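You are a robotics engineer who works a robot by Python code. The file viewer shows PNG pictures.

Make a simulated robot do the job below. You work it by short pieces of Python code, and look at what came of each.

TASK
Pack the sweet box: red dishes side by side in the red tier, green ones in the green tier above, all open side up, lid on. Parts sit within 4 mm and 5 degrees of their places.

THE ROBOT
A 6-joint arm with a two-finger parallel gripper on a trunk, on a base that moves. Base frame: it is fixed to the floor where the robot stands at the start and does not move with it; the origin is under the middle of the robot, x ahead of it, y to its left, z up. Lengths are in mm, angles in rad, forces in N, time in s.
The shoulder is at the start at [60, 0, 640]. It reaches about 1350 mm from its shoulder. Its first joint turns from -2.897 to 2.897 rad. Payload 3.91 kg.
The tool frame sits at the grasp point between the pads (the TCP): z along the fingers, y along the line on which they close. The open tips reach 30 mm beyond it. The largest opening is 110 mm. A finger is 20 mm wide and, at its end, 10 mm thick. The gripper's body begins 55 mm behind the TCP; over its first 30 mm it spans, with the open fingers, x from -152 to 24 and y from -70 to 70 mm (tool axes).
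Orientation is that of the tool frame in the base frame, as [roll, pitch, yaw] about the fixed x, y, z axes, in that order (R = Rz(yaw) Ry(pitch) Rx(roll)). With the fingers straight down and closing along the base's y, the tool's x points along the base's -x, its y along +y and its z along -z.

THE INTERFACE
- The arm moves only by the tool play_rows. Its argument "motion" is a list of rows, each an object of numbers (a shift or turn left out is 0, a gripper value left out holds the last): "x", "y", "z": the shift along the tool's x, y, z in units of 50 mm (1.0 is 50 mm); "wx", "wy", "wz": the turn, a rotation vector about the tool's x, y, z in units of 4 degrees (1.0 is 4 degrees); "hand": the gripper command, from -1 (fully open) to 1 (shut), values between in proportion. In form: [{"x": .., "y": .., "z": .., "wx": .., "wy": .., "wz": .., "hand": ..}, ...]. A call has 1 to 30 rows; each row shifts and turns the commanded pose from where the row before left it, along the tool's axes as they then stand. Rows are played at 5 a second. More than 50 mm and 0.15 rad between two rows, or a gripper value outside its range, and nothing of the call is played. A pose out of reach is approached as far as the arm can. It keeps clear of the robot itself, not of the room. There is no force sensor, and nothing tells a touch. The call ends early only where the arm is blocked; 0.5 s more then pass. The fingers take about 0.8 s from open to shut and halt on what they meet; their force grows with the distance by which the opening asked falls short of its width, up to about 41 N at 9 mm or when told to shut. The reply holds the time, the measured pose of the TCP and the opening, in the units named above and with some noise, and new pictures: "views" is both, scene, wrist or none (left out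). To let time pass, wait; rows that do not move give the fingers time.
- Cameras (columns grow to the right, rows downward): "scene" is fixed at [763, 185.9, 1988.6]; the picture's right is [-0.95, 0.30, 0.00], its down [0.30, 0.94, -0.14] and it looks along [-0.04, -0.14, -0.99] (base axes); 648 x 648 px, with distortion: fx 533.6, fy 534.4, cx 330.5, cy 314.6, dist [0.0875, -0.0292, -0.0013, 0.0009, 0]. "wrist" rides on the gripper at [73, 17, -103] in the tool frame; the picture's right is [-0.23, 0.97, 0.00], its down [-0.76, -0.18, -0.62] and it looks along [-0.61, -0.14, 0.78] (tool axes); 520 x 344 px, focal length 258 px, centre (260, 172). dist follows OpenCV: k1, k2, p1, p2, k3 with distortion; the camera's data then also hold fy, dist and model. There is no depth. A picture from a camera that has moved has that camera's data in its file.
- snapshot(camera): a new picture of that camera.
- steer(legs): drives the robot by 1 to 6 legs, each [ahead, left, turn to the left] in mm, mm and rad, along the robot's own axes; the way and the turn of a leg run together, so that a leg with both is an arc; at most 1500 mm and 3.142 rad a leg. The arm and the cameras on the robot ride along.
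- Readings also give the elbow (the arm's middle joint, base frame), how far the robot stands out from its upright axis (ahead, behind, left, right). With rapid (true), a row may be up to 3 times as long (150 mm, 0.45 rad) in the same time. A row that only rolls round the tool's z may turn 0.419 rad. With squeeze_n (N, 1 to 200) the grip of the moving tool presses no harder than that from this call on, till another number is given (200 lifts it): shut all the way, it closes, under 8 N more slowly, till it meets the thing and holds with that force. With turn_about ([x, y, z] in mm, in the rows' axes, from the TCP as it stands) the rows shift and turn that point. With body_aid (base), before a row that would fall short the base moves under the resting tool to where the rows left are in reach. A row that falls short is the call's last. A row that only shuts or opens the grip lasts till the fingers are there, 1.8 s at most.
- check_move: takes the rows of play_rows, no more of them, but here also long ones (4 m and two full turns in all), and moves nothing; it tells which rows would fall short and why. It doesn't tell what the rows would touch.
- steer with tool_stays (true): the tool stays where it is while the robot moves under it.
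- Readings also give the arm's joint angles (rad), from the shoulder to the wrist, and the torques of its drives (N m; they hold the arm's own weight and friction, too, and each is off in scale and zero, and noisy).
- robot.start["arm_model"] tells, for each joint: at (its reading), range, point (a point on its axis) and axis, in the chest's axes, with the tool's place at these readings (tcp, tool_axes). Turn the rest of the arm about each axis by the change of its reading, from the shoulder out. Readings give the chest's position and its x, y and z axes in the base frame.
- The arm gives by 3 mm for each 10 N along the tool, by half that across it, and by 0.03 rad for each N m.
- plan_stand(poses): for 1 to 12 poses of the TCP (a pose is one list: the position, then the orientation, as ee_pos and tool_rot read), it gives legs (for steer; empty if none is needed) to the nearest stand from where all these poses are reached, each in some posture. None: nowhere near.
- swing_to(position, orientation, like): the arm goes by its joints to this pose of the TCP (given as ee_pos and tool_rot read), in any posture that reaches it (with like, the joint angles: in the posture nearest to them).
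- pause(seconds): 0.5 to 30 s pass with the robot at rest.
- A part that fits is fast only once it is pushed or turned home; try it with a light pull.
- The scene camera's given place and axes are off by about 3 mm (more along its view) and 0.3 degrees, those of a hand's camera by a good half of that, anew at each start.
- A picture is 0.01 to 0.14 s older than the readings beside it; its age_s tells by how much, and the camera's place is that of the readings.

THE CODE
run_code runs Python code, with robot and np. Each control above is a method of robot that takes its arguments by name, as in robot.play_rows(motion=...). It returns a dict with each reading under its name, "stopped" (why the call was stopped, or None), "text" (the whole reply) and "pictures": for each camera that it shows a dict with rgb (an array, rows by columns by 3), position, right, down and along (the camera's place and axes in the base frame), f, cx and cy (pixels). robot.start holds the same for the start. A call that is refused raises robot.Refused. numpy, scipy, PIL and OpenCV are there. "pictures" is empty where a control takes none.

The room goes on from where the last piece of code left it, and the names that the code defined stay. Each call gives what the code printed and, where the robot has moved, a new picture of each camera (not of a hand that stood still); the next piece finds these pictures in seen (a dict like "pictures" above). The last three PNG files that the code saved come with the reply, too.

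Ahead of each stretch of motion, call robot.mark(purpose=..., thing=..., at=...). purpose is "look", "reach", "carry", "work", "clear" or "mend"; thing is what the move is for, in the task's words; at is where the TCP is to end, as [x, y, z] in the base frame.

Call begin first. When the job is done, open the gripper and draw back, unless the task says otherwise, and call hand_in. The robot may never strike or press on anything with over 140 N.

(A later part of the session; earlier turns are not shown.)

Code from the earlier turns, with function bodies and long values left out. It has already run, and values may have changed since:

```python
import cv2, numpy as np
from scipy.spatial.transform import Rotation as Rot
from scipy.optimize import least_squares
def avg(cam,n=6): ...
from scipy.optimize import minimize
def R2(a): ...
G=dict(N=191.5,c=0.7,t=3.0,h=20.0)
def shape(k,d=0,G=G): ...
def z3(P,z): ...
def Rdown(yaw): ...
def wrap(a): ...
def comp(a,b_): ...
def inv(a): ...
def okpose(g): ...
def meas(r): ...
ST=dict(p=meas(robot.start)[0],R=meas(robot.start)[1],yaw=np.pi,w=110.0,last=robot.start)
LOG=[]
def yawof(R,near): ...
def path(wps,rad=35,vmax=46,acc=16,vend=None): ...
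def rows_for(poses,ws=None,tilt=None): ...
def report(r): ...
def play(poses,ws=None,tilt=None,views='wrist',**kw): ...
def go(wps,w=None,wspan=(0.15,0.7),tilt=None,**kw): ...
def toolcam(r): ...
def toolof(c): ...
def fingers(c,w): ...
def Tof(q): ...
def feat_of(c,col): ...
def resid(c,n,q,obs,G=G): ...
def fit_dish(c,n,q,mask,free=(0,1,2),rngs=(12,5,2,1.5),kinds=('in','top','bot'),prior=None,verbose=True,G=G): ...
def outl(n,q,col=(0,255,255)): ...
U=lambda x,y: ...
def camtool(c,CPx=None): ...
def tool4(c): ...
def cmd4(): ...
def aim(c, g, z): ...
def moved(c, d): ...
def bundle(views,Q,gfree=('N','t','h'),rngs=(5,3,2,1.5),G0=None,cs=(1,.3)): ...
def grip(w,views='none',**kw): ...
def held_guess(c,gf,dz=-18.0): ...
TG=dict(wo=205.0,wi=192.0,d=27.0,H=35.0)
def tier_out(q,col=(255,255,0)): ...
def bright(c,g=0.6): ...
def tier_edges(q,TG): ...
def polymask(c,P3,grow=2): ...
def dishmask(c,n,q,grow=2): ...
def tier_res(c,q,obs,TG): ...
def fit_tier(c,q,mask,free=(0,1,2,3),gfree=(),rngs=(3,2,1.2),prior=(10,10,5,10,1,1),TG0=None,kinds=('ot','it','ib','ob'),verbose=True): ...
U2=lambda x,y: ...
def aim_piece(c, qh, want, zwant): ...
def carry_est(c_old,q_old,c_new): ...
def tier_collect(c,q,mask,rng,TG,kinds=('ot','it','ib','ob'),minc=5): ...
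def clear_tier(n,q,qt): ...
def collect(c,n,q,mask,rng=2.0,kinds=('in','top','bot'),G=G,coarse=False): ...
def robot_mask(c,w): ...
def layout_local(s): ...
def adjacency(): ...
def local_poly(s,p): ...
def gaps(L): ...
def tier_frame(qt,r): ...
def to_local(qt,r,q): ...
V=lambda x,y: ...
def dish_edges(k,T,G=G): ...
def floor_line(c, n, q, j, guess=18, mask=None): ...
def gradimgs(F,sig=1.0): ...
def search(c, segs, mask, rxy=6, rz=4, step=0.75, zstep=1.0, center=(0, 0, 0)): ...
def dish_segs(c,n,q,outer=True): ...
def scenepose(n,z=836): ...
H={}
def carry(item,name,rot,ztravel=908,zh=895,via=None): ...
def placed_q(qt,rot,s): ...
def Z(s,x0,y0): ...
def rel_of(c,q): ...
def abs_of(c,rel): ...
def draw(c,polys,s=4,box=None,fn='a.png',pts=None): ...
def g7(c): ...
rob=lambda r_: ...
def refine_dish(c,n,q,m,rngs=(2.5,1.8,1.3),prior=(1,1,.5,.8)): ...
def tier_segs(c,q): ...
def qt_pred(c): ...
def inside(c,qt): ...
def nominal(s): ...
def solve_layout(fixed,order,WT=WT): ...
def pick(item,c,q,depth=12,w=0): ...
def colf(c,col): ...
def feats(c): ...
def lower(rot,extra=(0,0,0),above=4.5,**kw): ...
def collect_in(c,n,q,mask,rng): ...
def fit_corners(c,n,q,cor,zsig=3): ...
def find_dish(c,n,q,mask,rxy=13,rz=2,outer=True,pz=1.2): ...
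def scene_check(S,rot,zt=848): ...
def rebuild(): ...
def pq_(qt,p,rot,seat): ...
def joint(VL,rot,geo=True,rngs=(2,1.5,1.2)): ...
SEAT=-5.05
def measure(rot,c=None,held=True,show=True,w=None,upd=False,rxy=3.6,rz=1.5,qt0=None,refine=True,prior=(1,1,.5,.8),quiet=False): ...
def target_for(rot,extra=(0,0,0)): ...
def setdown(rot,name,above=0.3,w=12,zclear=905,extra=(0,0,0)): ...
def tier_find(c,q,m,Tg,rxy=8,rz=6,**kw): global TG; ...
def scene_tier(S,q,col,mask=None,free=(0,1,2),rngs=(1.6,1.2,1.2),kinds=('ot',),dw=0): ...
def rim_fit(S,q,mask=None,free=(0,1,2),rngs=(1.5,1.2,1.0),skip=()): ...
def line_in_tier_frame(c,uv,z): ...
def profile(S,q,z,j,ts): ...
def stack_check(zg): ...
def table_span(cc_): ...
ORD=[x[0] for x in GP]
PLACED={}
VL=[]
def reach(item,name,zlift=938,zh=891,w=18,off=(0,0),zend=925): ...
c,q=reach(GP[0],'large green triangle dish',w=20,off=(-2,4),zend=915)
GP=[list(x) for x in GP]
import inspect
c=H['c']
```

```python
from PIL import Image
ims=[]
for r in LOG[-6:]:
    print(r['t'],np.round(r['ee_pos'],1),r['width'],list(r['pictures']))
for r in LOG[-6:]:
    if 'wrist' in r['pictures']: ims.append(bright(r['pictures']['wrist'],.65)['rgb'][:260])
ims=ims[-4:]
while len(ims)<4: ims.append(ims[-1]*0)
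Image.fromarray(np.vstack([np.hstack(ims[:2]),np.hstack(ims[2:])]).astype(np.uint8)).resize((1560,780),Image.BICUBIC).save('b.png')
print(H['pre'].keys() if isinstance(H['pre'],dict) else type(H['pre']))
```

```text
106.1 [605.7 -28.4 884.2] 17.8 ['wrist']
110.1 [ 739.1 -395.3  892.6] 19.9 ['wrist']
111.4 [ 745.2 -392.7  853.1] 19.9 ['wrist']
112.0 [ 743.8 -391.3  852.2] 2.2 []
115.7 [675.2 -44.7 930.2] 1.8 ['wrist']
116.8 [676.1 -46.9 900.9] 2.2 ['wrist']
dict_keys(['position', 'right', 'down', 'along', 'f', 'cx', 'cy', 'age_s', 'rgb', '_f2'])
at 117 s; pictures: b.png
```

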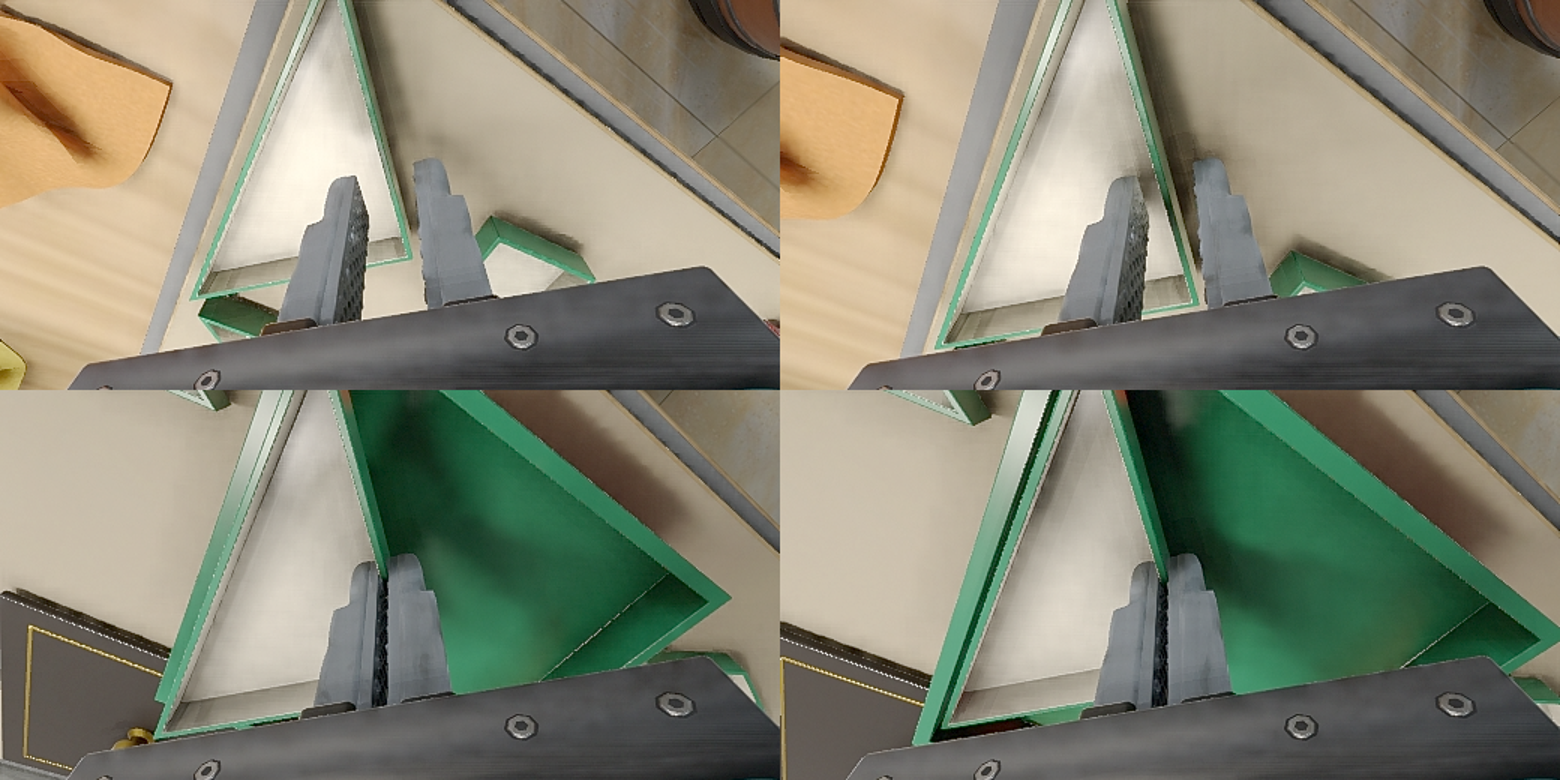

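```python
cA=LOG[-2]['pictures']['wrist']; cB=avg('wrist',4)[0]; cB0=LOG[-1]['pictures']['wrist']
def fit6(c,n,q0,m,rngs=(10,4,2,1.3),sig=(3,3,1,3,6,6)):
    q=np.r_[q0[:4],0,0].astype(float); sc=np.array([1,1,.01745,1,.01745,.01745]); q00=q.copy()
    for rg in rngs:
        ob=collect_in(c,n,q,m,rg)
        s_=least_squares(lambda d:np.r_[rob(resid(c,n,q+d*sc,ob)),.3*((q-q00)/sc+d)/sig],np.zeros(6)); q=q+s_.x*sc
    print((q-q00)/sc,{k:(len(v),round(float(np.median(resid(c,n,q,{k:v}))),1)) for k,v in ob.items()})
    return q,ob
rel0=np.array([-5.91,43.11,2.36,-17.87]); rel0[2]=H['rel'][2]-0.54/57.3
for c_ in (cA,cB0,cB):
    m=robot_mask(c_,2); q,ob=fit6(c_,'gL2',abs_of(c_,rel0),m)
    T=Tof(q); V=T(z3(shape('L',0),0)); t4=tool4(c_); print(np.round(V,1), t4)
a=bright(cA,.65)['rgb'].astype(float); b=bright(cB,.65)['rgb'].astype(float)
Image.fromarray(np.hstack([a[:250,80:300],b[:250,80:300]]).astype(np.uint8)).resize((1540,875),Image.BICUBIC).save('b.png')
S=avg('scene',4)[0]; draw(bright(S,.7),[],7,(250,220,410,370),'c.png')
```

```text
[-0.26  0.16 -0.17  1.44 -1.    0.99] {('in', 0): (128, -0.0), ('in', 1): (43, -0.0), ('in', 2): (50, 0.1)}
[[ 634.6 -116.7  916.3]
 [ 813.4  -62.1  912.2]
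 [ 696.7   -0.   913.2]] [674.34 -44.97 930.31   4.23]
[-0.84  1.01 -0.03  3.02 -9.34  5.6 ] {('in', 0): (132, -0.0), ('in', 1): (45, -0.0), ('in', 2): (47, 0.1)}
[[ 636.  -117.7  903.7]
 [ 813.8  -66.2  877.6]
 [ 697.5   -3.4  878.8]] [675.91 -48.29 901.55   4.22]
[-0.76  1.   -0.02  2.76 -9.14  5.47] {('in', 0): (132, 0.0), ('in', 1): (45, -0.0), ('in', 2): (47, -0.1)}
[[ 636.  -117.8  903.1]
 [ 813.9  -66.1  877.6]
 [ 697.6   -3.3  878.7]] [675.91 -48.29 901.55   4.22]
at 117 s; pictures: b.png, c.png
```

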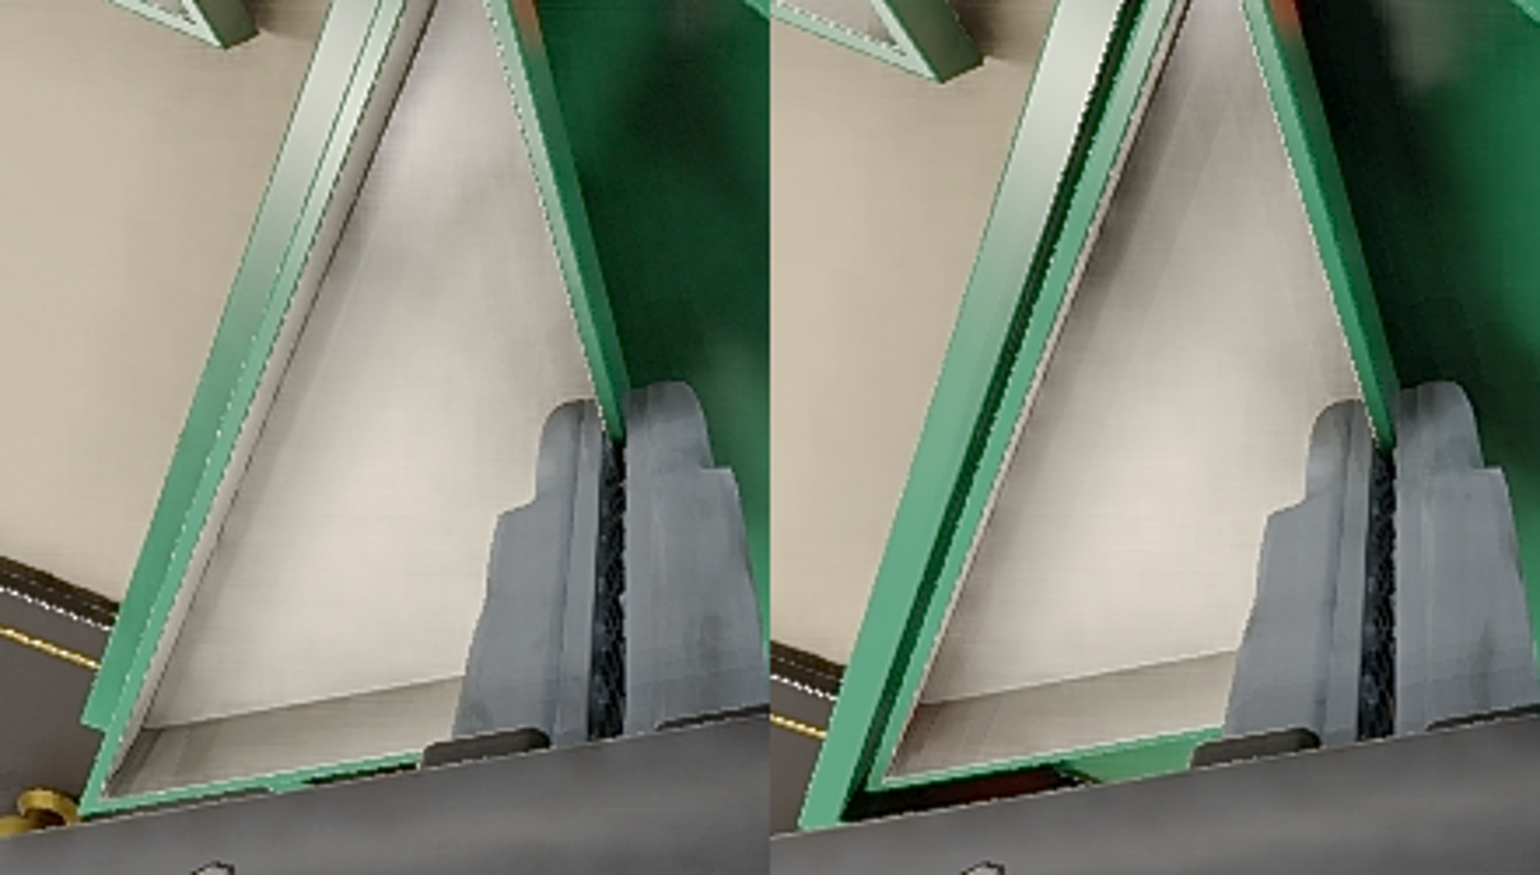

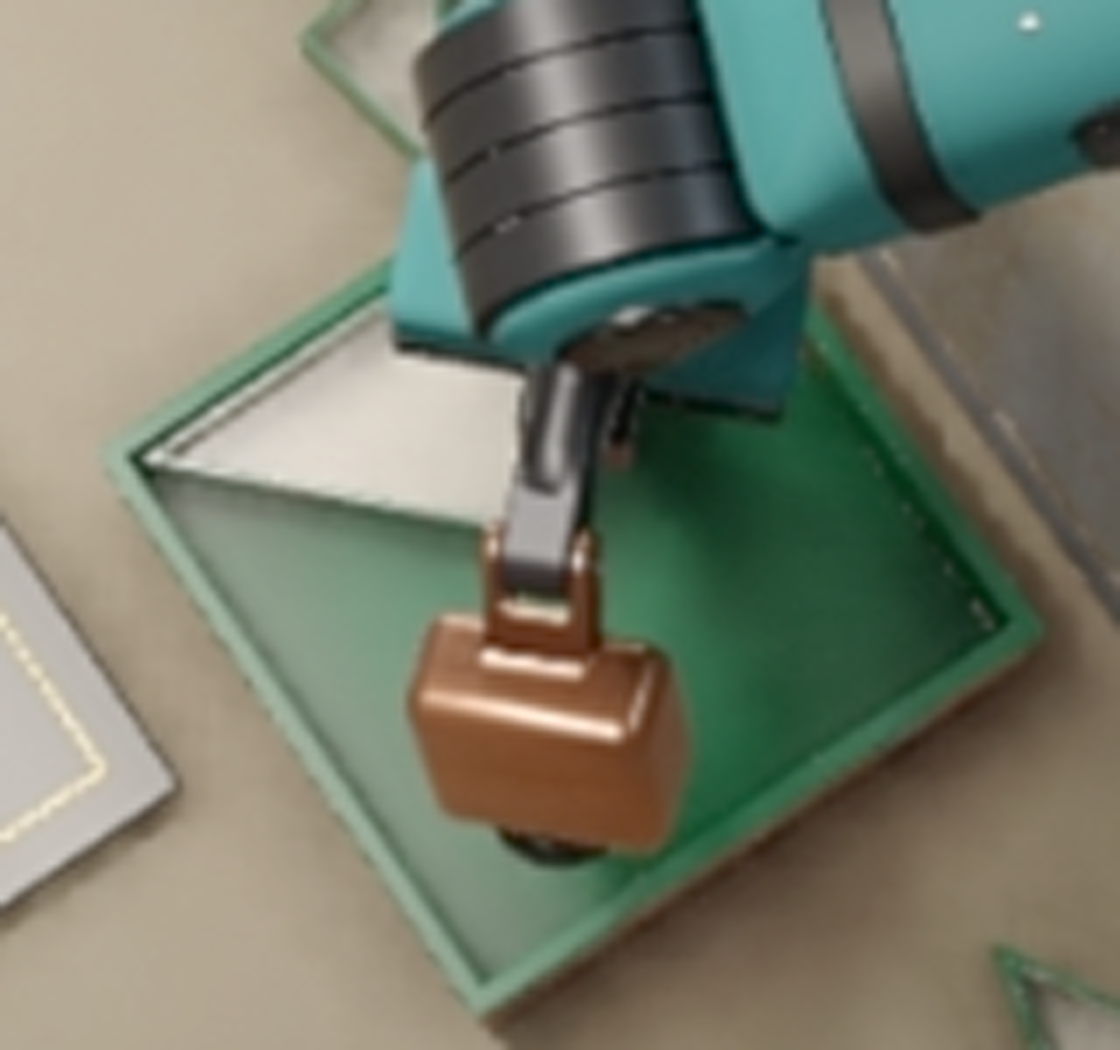

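```python
print({k:v for k,v in ST.items() if k!='last'})
Lx=solve_layout({},ORD); print({k:((Lx[k]-nominal(k))*[1,1,57.3]).round(2) for k in Lx})
print({k:nominal(k) for k in Lx})
```

```text
{'p': array([678.2 , -47.83, 899.64]), 'R': array([[-0.48, -0.88,  0.  ],
       [-0.88,  0.48,  0.  ],
       [ 0.  ,  0.  , -1.  ]]), 'yaw': np.float64(4.214939453609305), 'w': 0}
{'L1': array([-0.74,  0.75,  0.02]), 'L2': array([-0.92,  0.52, -0.01]), 'T2': array([-0.01,  1.03,  0.02]), 'P': array([-0.64, -0.15, -0.15]), 'M': array([-0.  , -0.13, -0.1 ]), 'T1': array([-0.88,  0.1 , -0.08]), 'Q': array([-0.31,  0.38, -0.04])}
{'L1': array([-63.67,   0.  ,  -1.57]), 'L2': array([ 0.  , 63.67,  3.14]), 'T2': array([79.58, 47.75,  1.57]), 'P': array([-23.88, -71.62,   0.  ]), 'M': array([ 63.67, -63.67,  -2.36]), 'T1': array([  0.  , -31.83,   0.  ]), 'Q': array([47.75,  0.  , -0.79])}
at 117 s; pictures: none, as the robot has not moved
```

```python
# tier in the scene picture now
S=avg('scene',6)[0]
mk=np.ones((648,648),np.uint8); cv2.fillPoly(mk,[np.array([(300,200),(420,200),(420,268),(372,268),(368,285),(350,345),(305,345),(302,275)])],0)
qs=rim_fit(S,np.array([703,-2,np.radians(16.56),882.5]),mk>0)
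def tipgaps(q,qt,n='L'):
    T=Tof(q); Rt=R2(qt[2]).T
    for z in (0,-G['h']):
        V=T(z3(shape(n,0),z)); loc=(V[:,:2]-qt[:2])@Rt.T
        print('z',z,[(np.round(np.sign(l)*(TG['wi']/2-np.abs(l)),1).tolist(),round(v[2]-qt[3],1)) for l,v in zip(loc,V)])
m=robot_mask(cB,2); q6,ob=fit6(cB,'gL2',abs_of(cB,rel0),m)
print(q6, np.degrees(q6[4:])); tipgaps(q6,H['qt']); tipgaps(q6,qt_pred(cB))
p,R=toolof(cB); print('tilt in tool axes',np.degrees(R.T@np.r_[q6[4:],0]))
mA=robot_mask(cA,2); qA,ob=fit6(cA,'gL2',abs_of(cA,rel0),mA); tipgaps(qA,np.array([698.83,-0.36,H['qt'][2],882.63]))
p,R=toolof(cA); print('tilt in tool axes',np.degrees(R.T@np.r_[qA[4:],0]))
draw(bright(cB,.65),outl('gL2',q6)+[(Tof(q6)(z3(shape('L',G['t']),-19.7)),(255,0,255))]+tier_out(H['qt'])[:2],3,(0,0,520,260),'a.png')
```

```text
[703.05  -2.43] yaw 16.63 z 882.5 [0. 0.] {'ot0': (30, 0.12), 'ot1': (65, -0.38), 'ot2': (21, 0.12), 'ot3': (31, -0.0), 'it1': (55, 0.13), 'it2': (49, 0.0), 'it3': (27, -0.25)}
[-0.76  1.   -0.02  2.76 -9.14  5.47] {('in', 0): (132, 0.0), ('in', 1): (45, -0.0), ('in', 2): (47, -0.1)}
[715.9  -62.57   6.57 886.45  -0.16   0.1 ] [-9.14  5.47]
z 0 [([-1.7, -4.6], np.float64(19.5)), ([5.9, -2.0], np.float64(-6.0)), ([-94.0, -96.1], np.float64(-4.9))]
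z -20.5 [([1.1, -2.1], np.float64(-0.7)), ([8.7, 0.5], np.float64(-26.2)), ([-91.2, -93.5], np.float64(-25.1))]
z 0 [([-3.1, -3.0], np.float64(20.6)), ([4.5, -0.7], np.float64(-4.9)), ([-95.3, -94.6], np.float64(-3.8))]
z -20.5 [([-0.3, -0.5], np.float64(0.4)), ([7.3, 1.8], np.float64(-25.1)), ([-92.5, -92.1], np.float64(-24.0))]
tilt in tool axes [-0.48 10.64 -0.01]
[-0.26  0.16 -0.17  1.44 -1.    0.99] {('in', 0): (128, -0.0), ('in', 1): (43, -0.0), ('in', 2): (50, 0.1)}
z 0 [([-1.0, -3.9], np.float64(33.6)), ([4.9, -3.9], np.float64(29.6)), ([-94.4, 95.4], np.float64(30.5))]
z -20.5 [([-0.6, -3.6], np.float64(13.1)), ([5.3, -3.6], np.float64(9.1)), ([-94.0, 95.7], np.float64(10.0))]
tilt in tool axes [-0.41  1.35 -0.  ]
at 117 s; pictures: a.png
```

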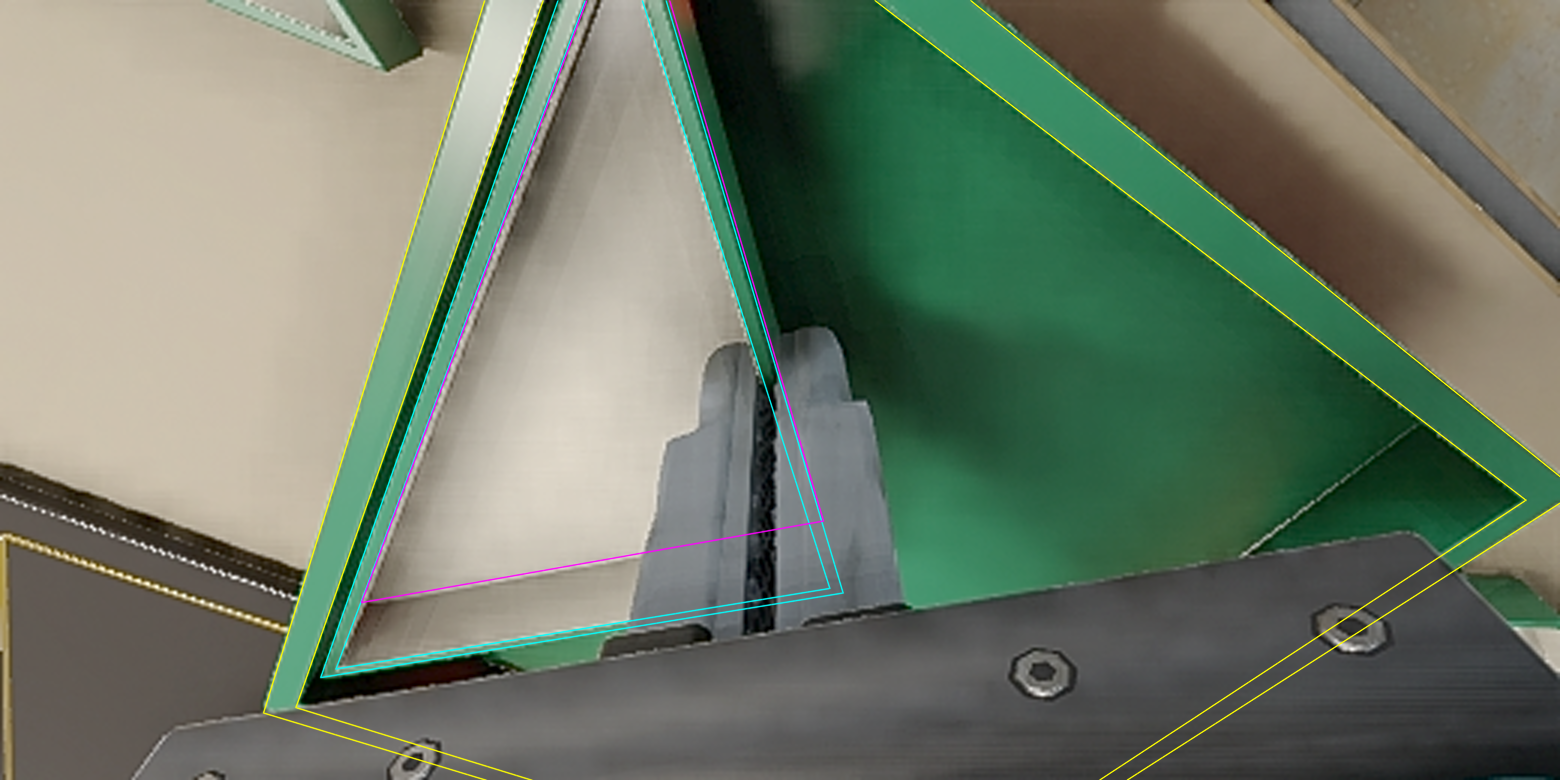

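```python
qt=H['qt'].copy(); u=np.r_[np.cos(qt[2]),np.sin(qt[2]),0]; v=np.r_[-u[1],u[0],0]
c4=cmd4(); pT,RT=toolof(cB); D0=np.r_[q6[:2],q6[3]]; th=np.radians(10.2)
pB=nominal('L1')+[0.7,-0.2,0]; pB[2]+=H['dsym']; gB=comp(tier_frame(qt,1),pB); DB=np.r_[gB[:2],qt[3]+SEAT+4.5]; dyaw=wrap(gB[2]-q6[2])
DA=D0+3.3*u+0.8*v+[0,0,2.5]; print(D0,DA,DB,np.degrees(dyaw))
seq=[(D0+(DA-D0)*[.3,.3,.8],0,0),(DA,0,0),(DA,0,0)]+[(DA+(DB-DA)*a,a,a) for a in (.12,.35,.65,.88,1)]
poses=[];tl=[]
for D,a,b in seq:
    Rr=Rot.from_euler('z',dyaw*b).as_matrix()@Rot.from_rotvec(-th*a*RT[:,1]).as_matrix()
    p=D+Rr@(pT-D0); poses.append(np.r_[c4[:3]+p-pT,c4[3]+dyaw*b]); tl.append([0,-th*a,0])
    qq=np.r_[D[:2],q6[2]+dyaw*b,D[2],q6[4:]*(1-a*th/np.radians(10.64))]; print(np.round(poses[-1],1)); tipgaps(qq,qt)
poses=np.array(poses); tl=np.array(tl)
```

```text
[715.9  -62.57 886.45] [718.82 -60.84 888.95] [718.38 -62.48 883.04] 0.3169705543507927
[679.1 -47.3 901.6   4.2]
z 0 [([-2.7, -4.9], np.float64(21.5)), ([4.9, -2.2], np.float64(-4.0)), ([-95.0, -96.3], np.float64(-2.9))]
z -20.5 [([0.1, -2.3], np.float64(1.3)), ([7.7, 0.3], np.float64(-24.2)), ([-92.2, -93.8], np.float64(-23.1))]
[681.1 -46.1 902.1   4.2]
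z 0 [([-5.0, -5.4], np.float64(22.0)), ([2.6, -2.8], np.float64(-3.5)), ([95.5, 95.9], np.float64(-2.4))]
z -20.5 [([-2.2, -2.9], np.float64(1.8)), ([5.4, -0.3], np.float64(-23.7)), ([-94.5, -94.3], np.float64(-22.6))]
[681.1 -46.1 902.1   4.2]
z 0 [([-5.0, -5.4], np.float64(22.0)), ([2.6, -2.8], np.float64(-3.5)), ([95.5, 95.9], np.float64(-2.4))]
z -20.5 [([-2.2, -2.9], np.float64(1.8)), ([5.4, -0.3], np.float64(-23.7)), ([-94.5, -94.3], np.float64(-22.6))]
[680.9 -46.6 901.3   4.2]
z 0 [([-4.7, -5.0], np.float64(19.4)), ([2.6, -2.8], np.float64(-3.2)), ([95.5, 96.0], np.float64(-2.2))]
z -20.5 [([-2.2, -2.7], np.float64(-0.8)), ([5.0, -0.5], np.float64(-23.5)), ([-94.8, -94.5], np.float64(-22.5))]
[680.5 -47.6 899.6   4.2]
z 0 [([-4.1, -4.2], np.float64(14.4)), ([2.5, -2.8], np.float64(-2.7)), ([95.6, 96.2], np.float64(-1.9))]
z -20.5 [([-2.2, -2.5], np.float64(-6.0)), ([4.4, -1.1], np.float64(-23.0)), ([-95.3, -94.9], np.float64(-22.2))]
[680.  -48.8 897.5   4.2]
z 0 [([-3.5, -3.3], np.float64(7.8)), ([2.5, -2.7], np.float64(-1.9)), ([95.8, -96.3], np.float64(-1.4))]
z -20.5 [([-2.5, -2.3], np.float64(-12.6)), ([3.6, -1.7], np.float64(-22.3)), ([-95.9, -95.4], np.float64(-21.9))]
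[679.6 -49.8 895.8   4.2]
z 0 [([-3.2, -2.7], np.float64(2.8)), ([2.6, -2.5], np.float64(-1.3)), ([96.1, -96.1], np.float64(-1.1))]
z -20.5 [([-2.8, -2.3], np.float64(-17.7)), ([3.1, -2.1], np.float64(-21.7)), ([-96.3, -95.7], np.float64(-21.6))]
[679.4 -50.2 894.9   4.2]
z 0 [([-3.1, -2.4], np.float64(0.1)), ([2.7, -2.4], np.float64(-0.9)), ([96.2, -95.9], np.float64(-0.9))]
z -20.5 [([-3.0, -2.3], np.float64(-20.4)), ([2.8, -2.3], np.float64(-21.4)), ([96.3, -95.8], np.float64(-21.4))]
at 117 s; pictures: none, as the robot has not moved
```

```python
poses[1:5,:3]+=0.6*v
robot.mark(purpose='mend',thing='large green triangle dish',at=[float(x) for x in poses[-1,:3]])
r=play(poses,tilt=tl)
def meas6(n,qguess,rot=1):
    c=avg('wrist',3)[0]; m=robot_mask(c,ST['last']['width'])
    q=np.array(qguess,float); sc=np.array([1,1,.01745,1,.01745,.01745]); q00=q.copy(); sig=(3,3,1,3,6,6)
    for rg in (6,3,2,1.3):
        ob=collect_in(c,n,q,m,rg)
        s_=least_squares(lambda d:np.r_[rob(resid(c,n,q+d*sc,ob)),.3*((q-q00)/sc+d)/sig],np.zeros(6)); q=q+s_.x*sc
    print('dish',((q-q00)/sc).round(2),{k:(len(v_),round(float(np.median(resid(c,n,q,{k:v_}))),1)) for k,v_ in ob.items()})
    qt,_,_=fit_tier(c,H['qt'],m&dishmask(c,n,q,1),prior=(4,4,.5,1.2,.25,.25),kinds=('ot','it'))
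    tipgaps(q,qt,n[1])
    draw(bright(c,.65),outl(n,q)+[(Tof(q)(z3(shape(n[1],G['t']),-19.7)),(255,0,255))]+tier_out(qt)[:2],3,(0,0,520,260),'a.png')
    return c,q,qt
c,qh,qt=meas6('gL2',np.r_[DB[:2],q6[2]+dyaw,DB[2],0,0])
```

```text
t 118.7 pos [677.8 -49.3 896.3] err [-1.6   0.95  1.44] rot err deg [-0.2   0.   -0.32] w 2.2 stopped None tq [3.25, -25.95, -0.52, -22.05, 1.02, -0.78, -0.46]
dish [-0.85 -1.53 -0.63  0.2  -0.68  0.77] {('in', 0): (126, 0.1), ('in', 1): (45, -0.0), ('in', 2): (47, 0.1)}
tier xy [699.47  -2.73] yaw 16.98 z 883.04 tilt [ 0.04 -0.05] {} {'ot0': (147, 0.07), 'ot2': (13, -0.07), 'ot3': (32, 1.21), 'it0': (111, -0.09), 'it3': (160, -0.04)}
z 0 [([-2.0, -2.5], np.float64(1.9)), ([3.9, -0.5], np.float64(-1.1)), ([96.4, -95.0], np.float64(-0.3))]
z -20.5 [([-1.6, -2.3], np.float64(-18.6)), ([4.2, -0.3], np.float64(-21.6)), ([-96.1, -94.8], np.float64(-20.8))]
at 119 s; pictures: scene, wrist, a.png
```

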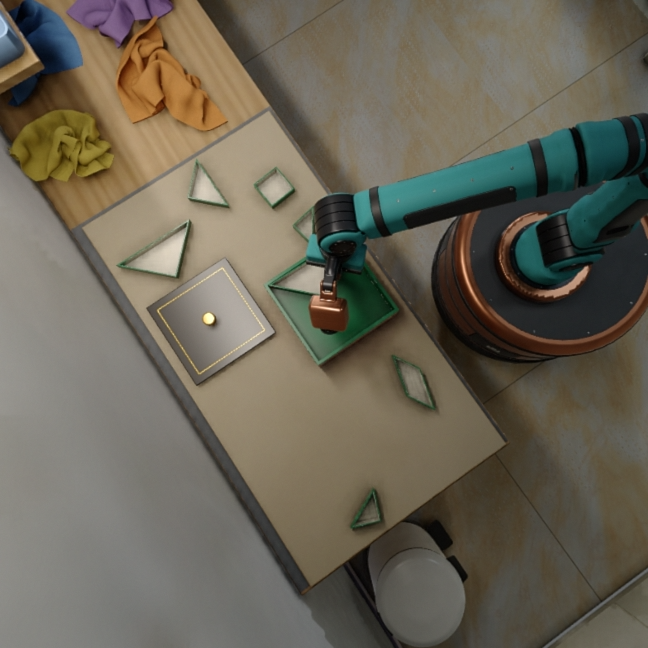

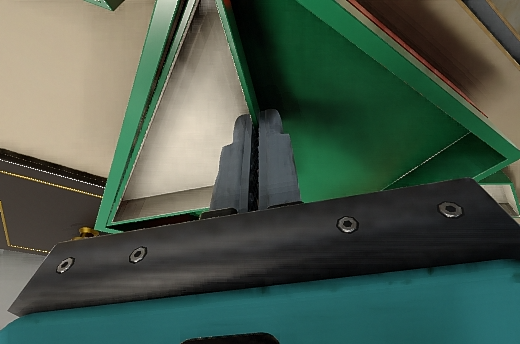

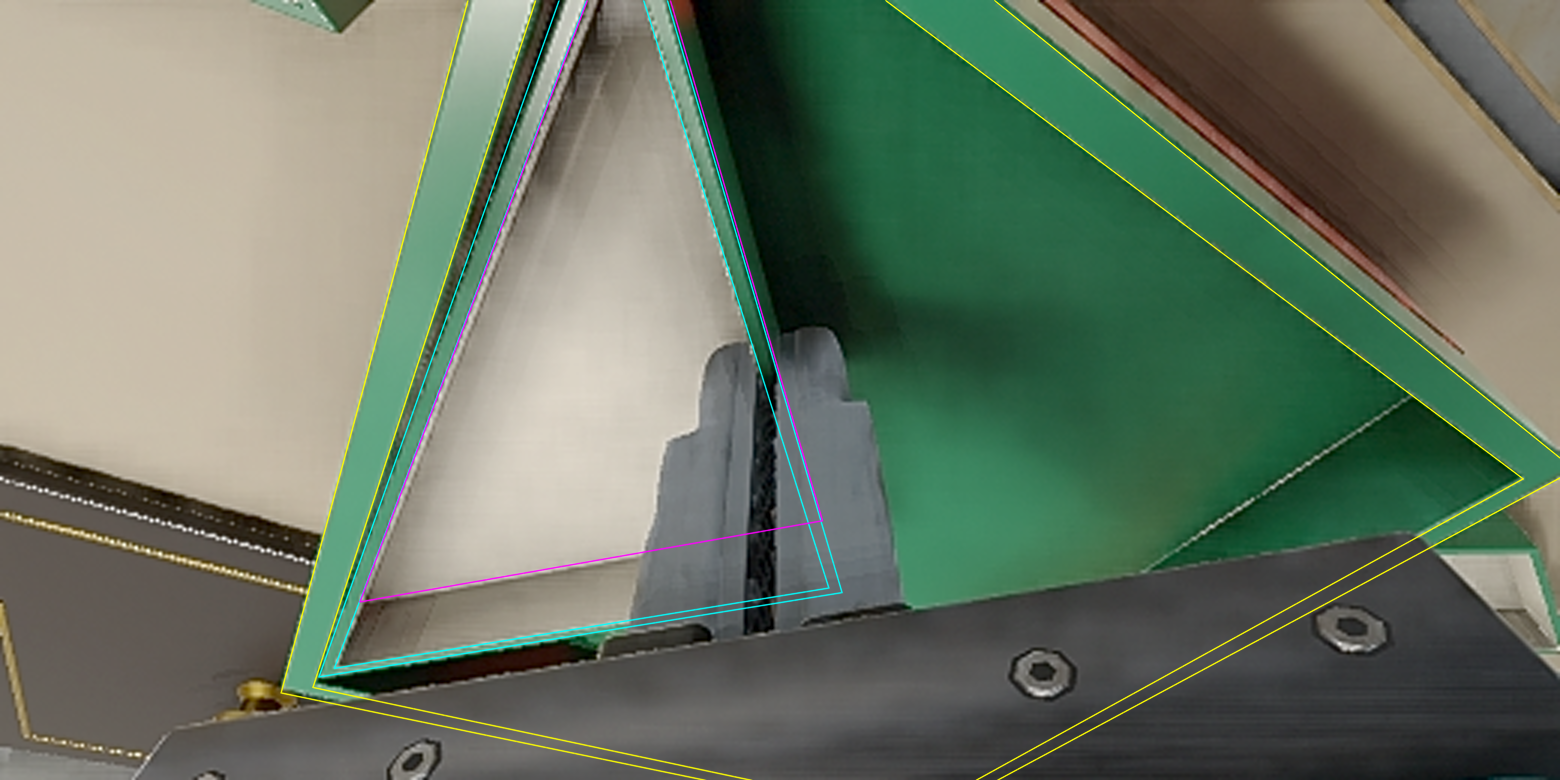

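```python
H.update(c=c,qh=np.r_[qh[:4],0,0],qt=qt,rel=rel_of(c,qh))
TILT=np.array([0,-th,0])
def setdown(rot,name,above=0.3,w=12,zclear=905,extra=(0,0,0),tilt=None):
    c,qh,qt=H['c'],H['qh'],H['qt']; s,n=H['item'][:2]
    tg=aim_piece(c,qh,target_for(rot,extra),qt[3]+SEAT+above); d=tg-cmd4(); print('move',d*[1,1,1,57.3])
    c4=cmd4(); k=int(np.ceil(abs(d[2])/5))+1; u=np.arange(1,k+1)/k; fz=u*u*(3-2*u); fl=np.minimum(1,u*2)
    poses=np.array([np.r_[c4[:2]+d[:2]*a,c4[2]+d[2]*b_,c4[3]+d[3]*a] for a,b_ in zip(fl,fz)]+[tg])
    r=play(poses,tilt=tilt); H['ca']=r['pictures']['wrist']
    if r['ee_pos'][2]-tg[2]>6.5: raise RuntimeError('held up')
    robot.mark(purpose='clear',thing=name,at=[float(tg[0]),float(tg[1]),float(zclear)])
    r=grip(w,views='wrist')
    measure(rot,prior=(1.5,1.5,1,1.5),upd=True); PLACED[s]=(n,H['now']); print('from nominal',(H['now']-nominal(s))*[1,1,57.3])
    VL.append(dict(c=H['c'],m=robot_mask(H['c'],r['width']),ks=list(PLACED),t=r['t'],qt=H['qt']))
robot.mark(purpose='carry',thing='large green triangle dish',at=[float(x) for x in cmd4()[:3]-[0,0,5]])
setdown(1,'large green triangle dish',above=0.4,zclear=938,extra=(0.2,-0.2,0),tilt=TILT)
```

```text
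move [ 0.02 -0.73 -4.85  0.63]
t 119.5 pos [676.7 -50.6 894. ] err [-2.72  0.38  3.99] rot err deg [-0.52  0.24 -0.19] w 2.2 stopped None tq [3.39, -23.26, -0.26, -17.25, 0.88, -0.29, -0.33]
t 120.1 pos [677.  -51.5 890.6] err [-2.42 -0.52  0.59] rot err deg [ 0.04  0.21 -0.26] w 11.9 stopped None tq [3.0, -26.84, -0.13, -20.3, 0.98, -0.15, -0.43]
gL2 refined by [ 1.51  1.01  0.19 -1.91] {0: (121, 0.1), 1: (43, -0.1), 2: (82, 0.1)}
assembly search [1.2 0.  0. ] 0.63
tier [699.66  -1.31] yaw 17.02 z 883.15 tilt [0.05 0.01] {'ot0': (153, 0.0), 'ot2': (12, -0.4), 'ot3': (162, 0.2), 'it0': (133, -0.0), 'it3': (52, -0.8), 'ib2': (35, 0.1)}
off target [ 0.58 -1.96  0.31] above seat -1.8
gaps now  {('L1', 'wall0'): [1.0, 2.1]}
gaps goal {('L1', 'wall0'): [1.0, 1.0]}
from nominal [-0.16 -1.2   0.33]
at 120 s; pictures: scene, wrist, a.png
```

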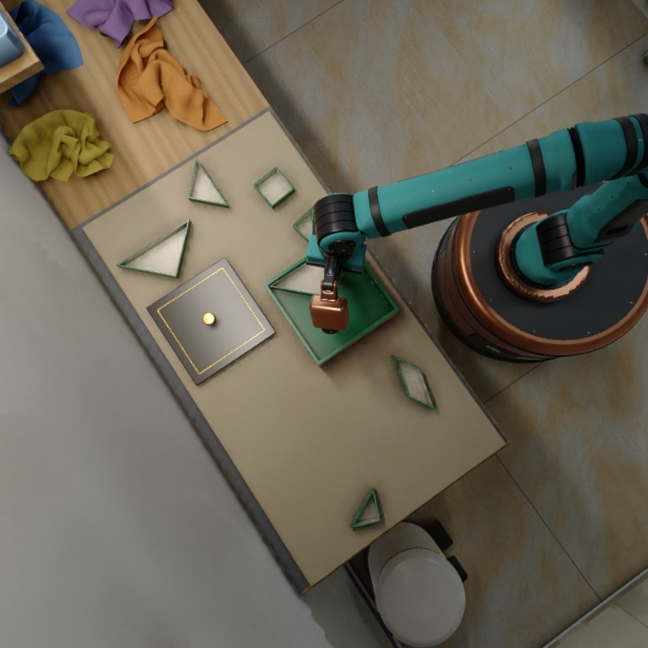

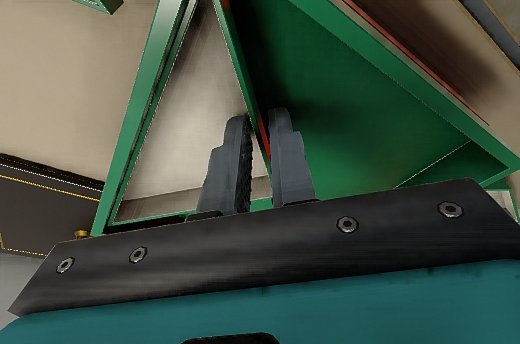

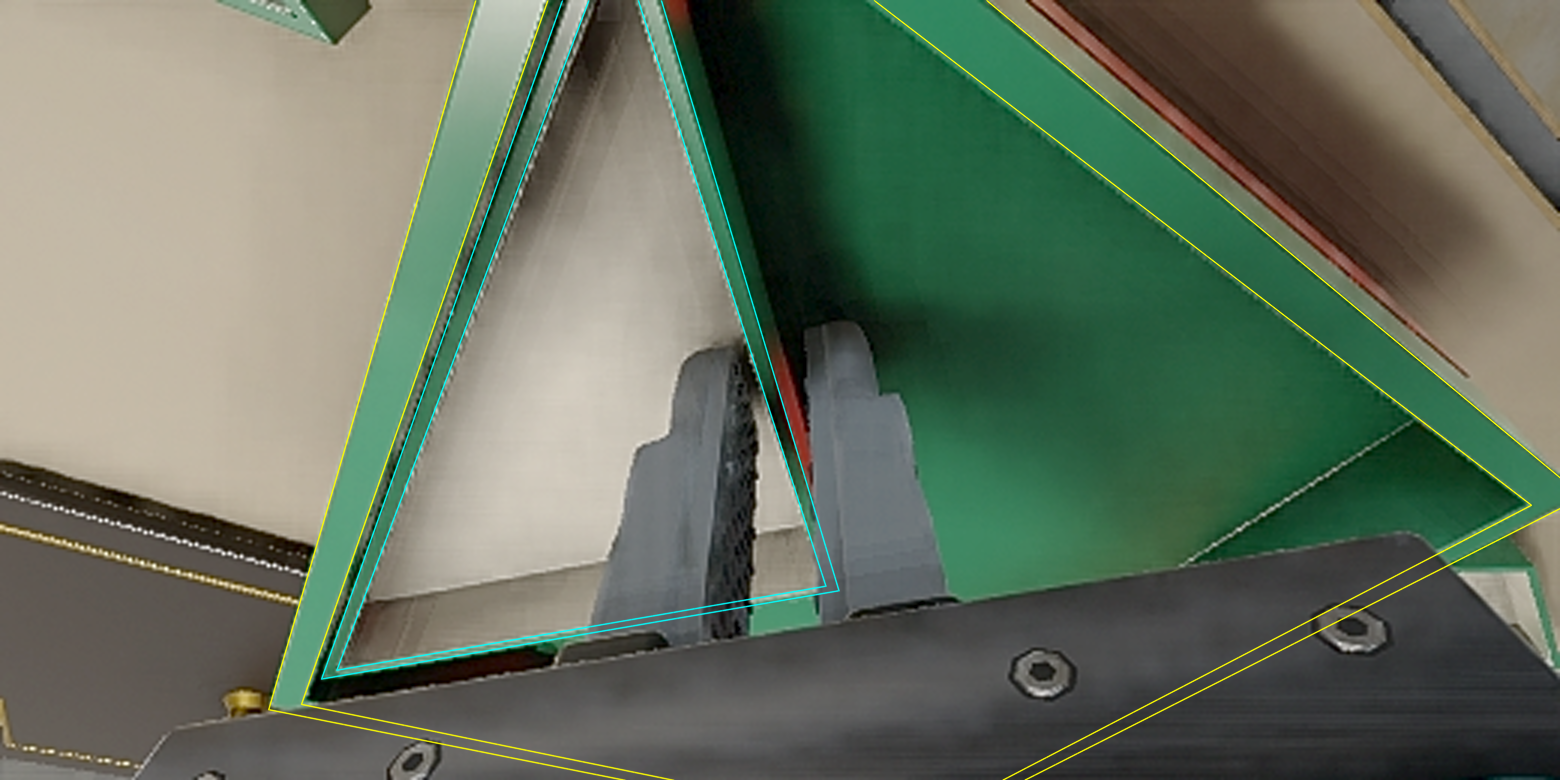

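```python
c=avg('wrist',4)[0]; m=robot_mask(c,12)
q,ob=fit6(c,'gL2',H['qh'],m,rngs=(2,1.3)); print(q,np.degrees(q[4:])); tipgaps(q,H['qt'])
q,ob=fit6(H['ca'],'gL2',H['qh']+[-1,0,0,3,0,0],robot_mask(H['ca'],2),rngs=(4,2,1.3)); print(q,np.degrees(q[4:])); tipgaps(q,H['qt'])
q0=H['qh'].copy(); q0[3]=H['qt'][3]+SEAT
qz,ob=refine_dish(c,'gL2',q0,m,prior=(3,3,1,.02)); now=to_local(H['qt'],1,qz); now[2]-=H['dsym']; print((now[:2]-nominal('L1')[:2]),np.degrees(wrap(now[2]-nominal('L1')[2])))
S=avg('scene',6)[0]
draw(bright(S,.7),outl('gL2',placed_q(qs,1,'L1'))[:1]+tier_out(qs)[:2],12,(255,245,345,315),'b.png')
```

```text
[-1.   -0.29 -0.02  2.44 -1.46  1.38] {('in', 0): (119, 0.0), ('in', 1): (43, -0.0), ('in', 2): (79, 0.1)}
[718.49 -62.29   6.59 878.69  -0.03   0.02] [-1.46  1.38]
z 0 [([-3.3, -1.1], np.float64(-1.1)), ([2.6, -2.0], np.float64(-6.8)), ([-96.2, -95.0], np.float64(-5.5))]
z -20.5 [([-2.7, -0.7], np.float64(-21.5)), ([3.2, -1.7], np.float64(-27.3)), ([-95.6, -94.7], np.float64(-26.0))]
[-0.96 -1.11 -0.14  3.76 -2.23  1.76] {('in', 0): (124, -0.0), ('in', 1): (45, -0.0), ('in', 2): (46, -0.0)}
[717.53 -63.11   6.58 883.02  -0.04   0.03] [-2.23  1.76]
z 0 [([-2.1, -0.8], np.float64(4.6)), ([3.9, -1.3], np.float64(-3.1)), ([-95.2, -94.5], np.float64(-1.9))]
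z -20.5 [([-1.3, -0.2], np.float64(-15.9)), ([4.7, -0.8], np.float64(-23.6)), ([-94.3, -94.0], np.float64(-22.4))]
gL2 refined by [-0.44 -0.12 -0.   -0.  ] {0: (118, -0.0), 1: (6, -0.9), 2: (81, 0.1)}
[-0.15 -0.75] 0.3226146622197643
at 120 s; pictures: b.png
```

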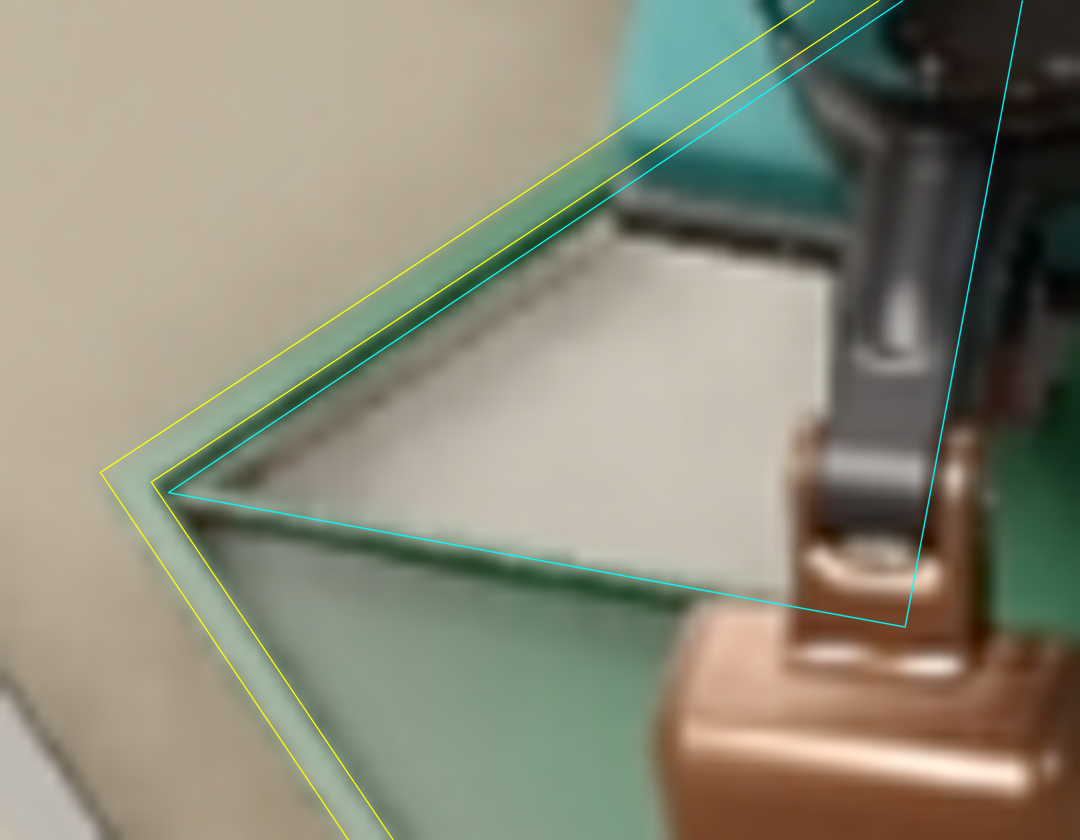

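```python
cp=H['pre']; mp=robot_mask(cp,19.9)
qp,ob=find_dish(cp,'gL2',np.r_[scenepose('gL2'),836],mp,rxy=10); q,ob=fit6(cp,'gL2',qp,mp,rngs=(2,1.3)); p,R=toolof(cp)
print(q,'tilt in tool axes',np.degrees(R.T@np.r_[q[4:],0])); print(Tof(q)(z3(shape('L',0),0)).round(1))
```

```text
search [-2.  4. -2.] 0.54
gL2 refined by [-0.85 -0.36  0.47 -0.01] {0: (130, 0.1), 1: (40, -0.0), 2: (110, 0.1)}
gL2 [ 785.31 -406.76] yaw 17.05 z 833.99
[-0.32  0.23 -0.18  1.73 -1.82  1.08] {('in', 0): (132, 0.1), ('in', 1): (40, -0.0), ('in', 2): (114, 0.1)}
[ 784.99 -406.53    0.29  835.72   -0.03    0.02] tilt in tool axes [-0.09  2.11  0.01]
[[ 704.6 -463.3  839. ]
 [ 883.4 -409.1  833.9]
 [ 766.8 -346.8  834.2]]
at 120 s; pictures: none, as the robot has not moved
```

```python
PLACED['L1']=('gL2',nominal('L1')+[-0.15,-0.9,np.radians(.32)])
def go(wps,w=None,wspan=(0.15,0.7),tilt=None,**kw):
    pk={k:kw.pop(k) for k in ('rad','vmax','acc','vend') if k in kw}
    poses=path(wps,**pk); ws=None; uu=np.arange(1,len(poses)+1)/len(poses)
    if w is not None: ws=ST['w']+(w-ST['w'])*np.clip((uu-wspan[0])/(wspan[1]-wspan[0]),0,1)
    t0=Rot.from_matrix(Rdown(ST['yaw']).T@ST['R']).as_rotvec()
    if tilt is None and np.linalg.norm(t0)>.005: tilt=np.outer(1-np.clip((uu-.2)/.45,0,1),t0)
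    return play(poses,ws,tilt,**kw)
def seg_d(P,A,B):
    d=B-A; t=np.clip((P-A)@d/(d@d),0,1); return np.linalg.norm(P-A-t[:,None]*d,axis=1)
def poly_gap(Va,Vb):
    # signed separation of two convex polygons
    best=-1e9
    for V,W in ((Va,Vb),(Vb,Va)):
        cen=V.mean(0)
        for j in range(len(V)):
            d=V[(j+1)%len(V)]-V[j]; n_=np.array([d[1],-d[0]])/np.linalg.norm(d)
            if n_@(V[j]-cen)<0: n_=-n_
            best=max(best,((W-V[j])@n_).min())
    return best
def clear_of(s,p,Ls):
    V=local_poly(s,p); h=TG['wi']/2
    o={'w+x':h-V[:,0].max(),'w-x':h+V[:,0].min(),'w+y':h-V[:,1].max(),'w-y':h+V[:,1].min()}
    o.update({k:poly_gap(V,local_poly(k,Ls[k])) for k in Ls}); return o
def best_extra(lim=3.0):
    s=H['item'][0]; Ls=H['Ln']; p0=H['L'][s]
    f=lambda x:np.log(np.exp(-2*np.array(list(clear_of(s,p0+x*[1,1,.01],Ls).values()))).sum())/2+.03*(x[:2]**2).sum()+.3*x[2]**2+3*max(np.hypot(*x[:2])-lim,0)**2
    x=minimize(f,np.zeros(3),method='Nelder-Mead',options=dict(initial_simplex=np.vstack([np.zeros(3),np.eye(3)*.7]))).x*[1,1,.01]
    sh=lambda p:{k:round(float(v_),1) for k,v_ in clear_of(s,p,Ls).items() if v_<7}
    print('now',sh(H['now'])); print('target',sh(p0),'from nominal',((p0-nominal(s))*[1,1,57.3]).round(2)); print('extra',(x*[1,1,57.3]).round(2),sh(p0+x)); return x
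c,q=reach(GP[1],'large green triangle dish',w=20,off=(-6,4))
```

```text
t 123.8 pos [ 980.6 -196.   891.1] err [-2.36  1.15  0.1 ] rot err deg [ 0.12  0.1  -0.02] w 19.9 stopped None tq [2.0, -60.02, -0.41, -21.64, 0.65, -0.23, -0.35]
search [ 0. -1.  0.] 0.57
gL1 refined by [ 0.15 -0.18  0.38 -0.38] {0: (114, 0.0), 1: (36, -0.1), 2: (94, 0.1)}
gL1 [1023.87 -213.14] yaw 17.03 z 835.62
vs scene [-5.85  2.82] 0.382534962880268
at 124 s; pictures: scene, wrist, a.png
```

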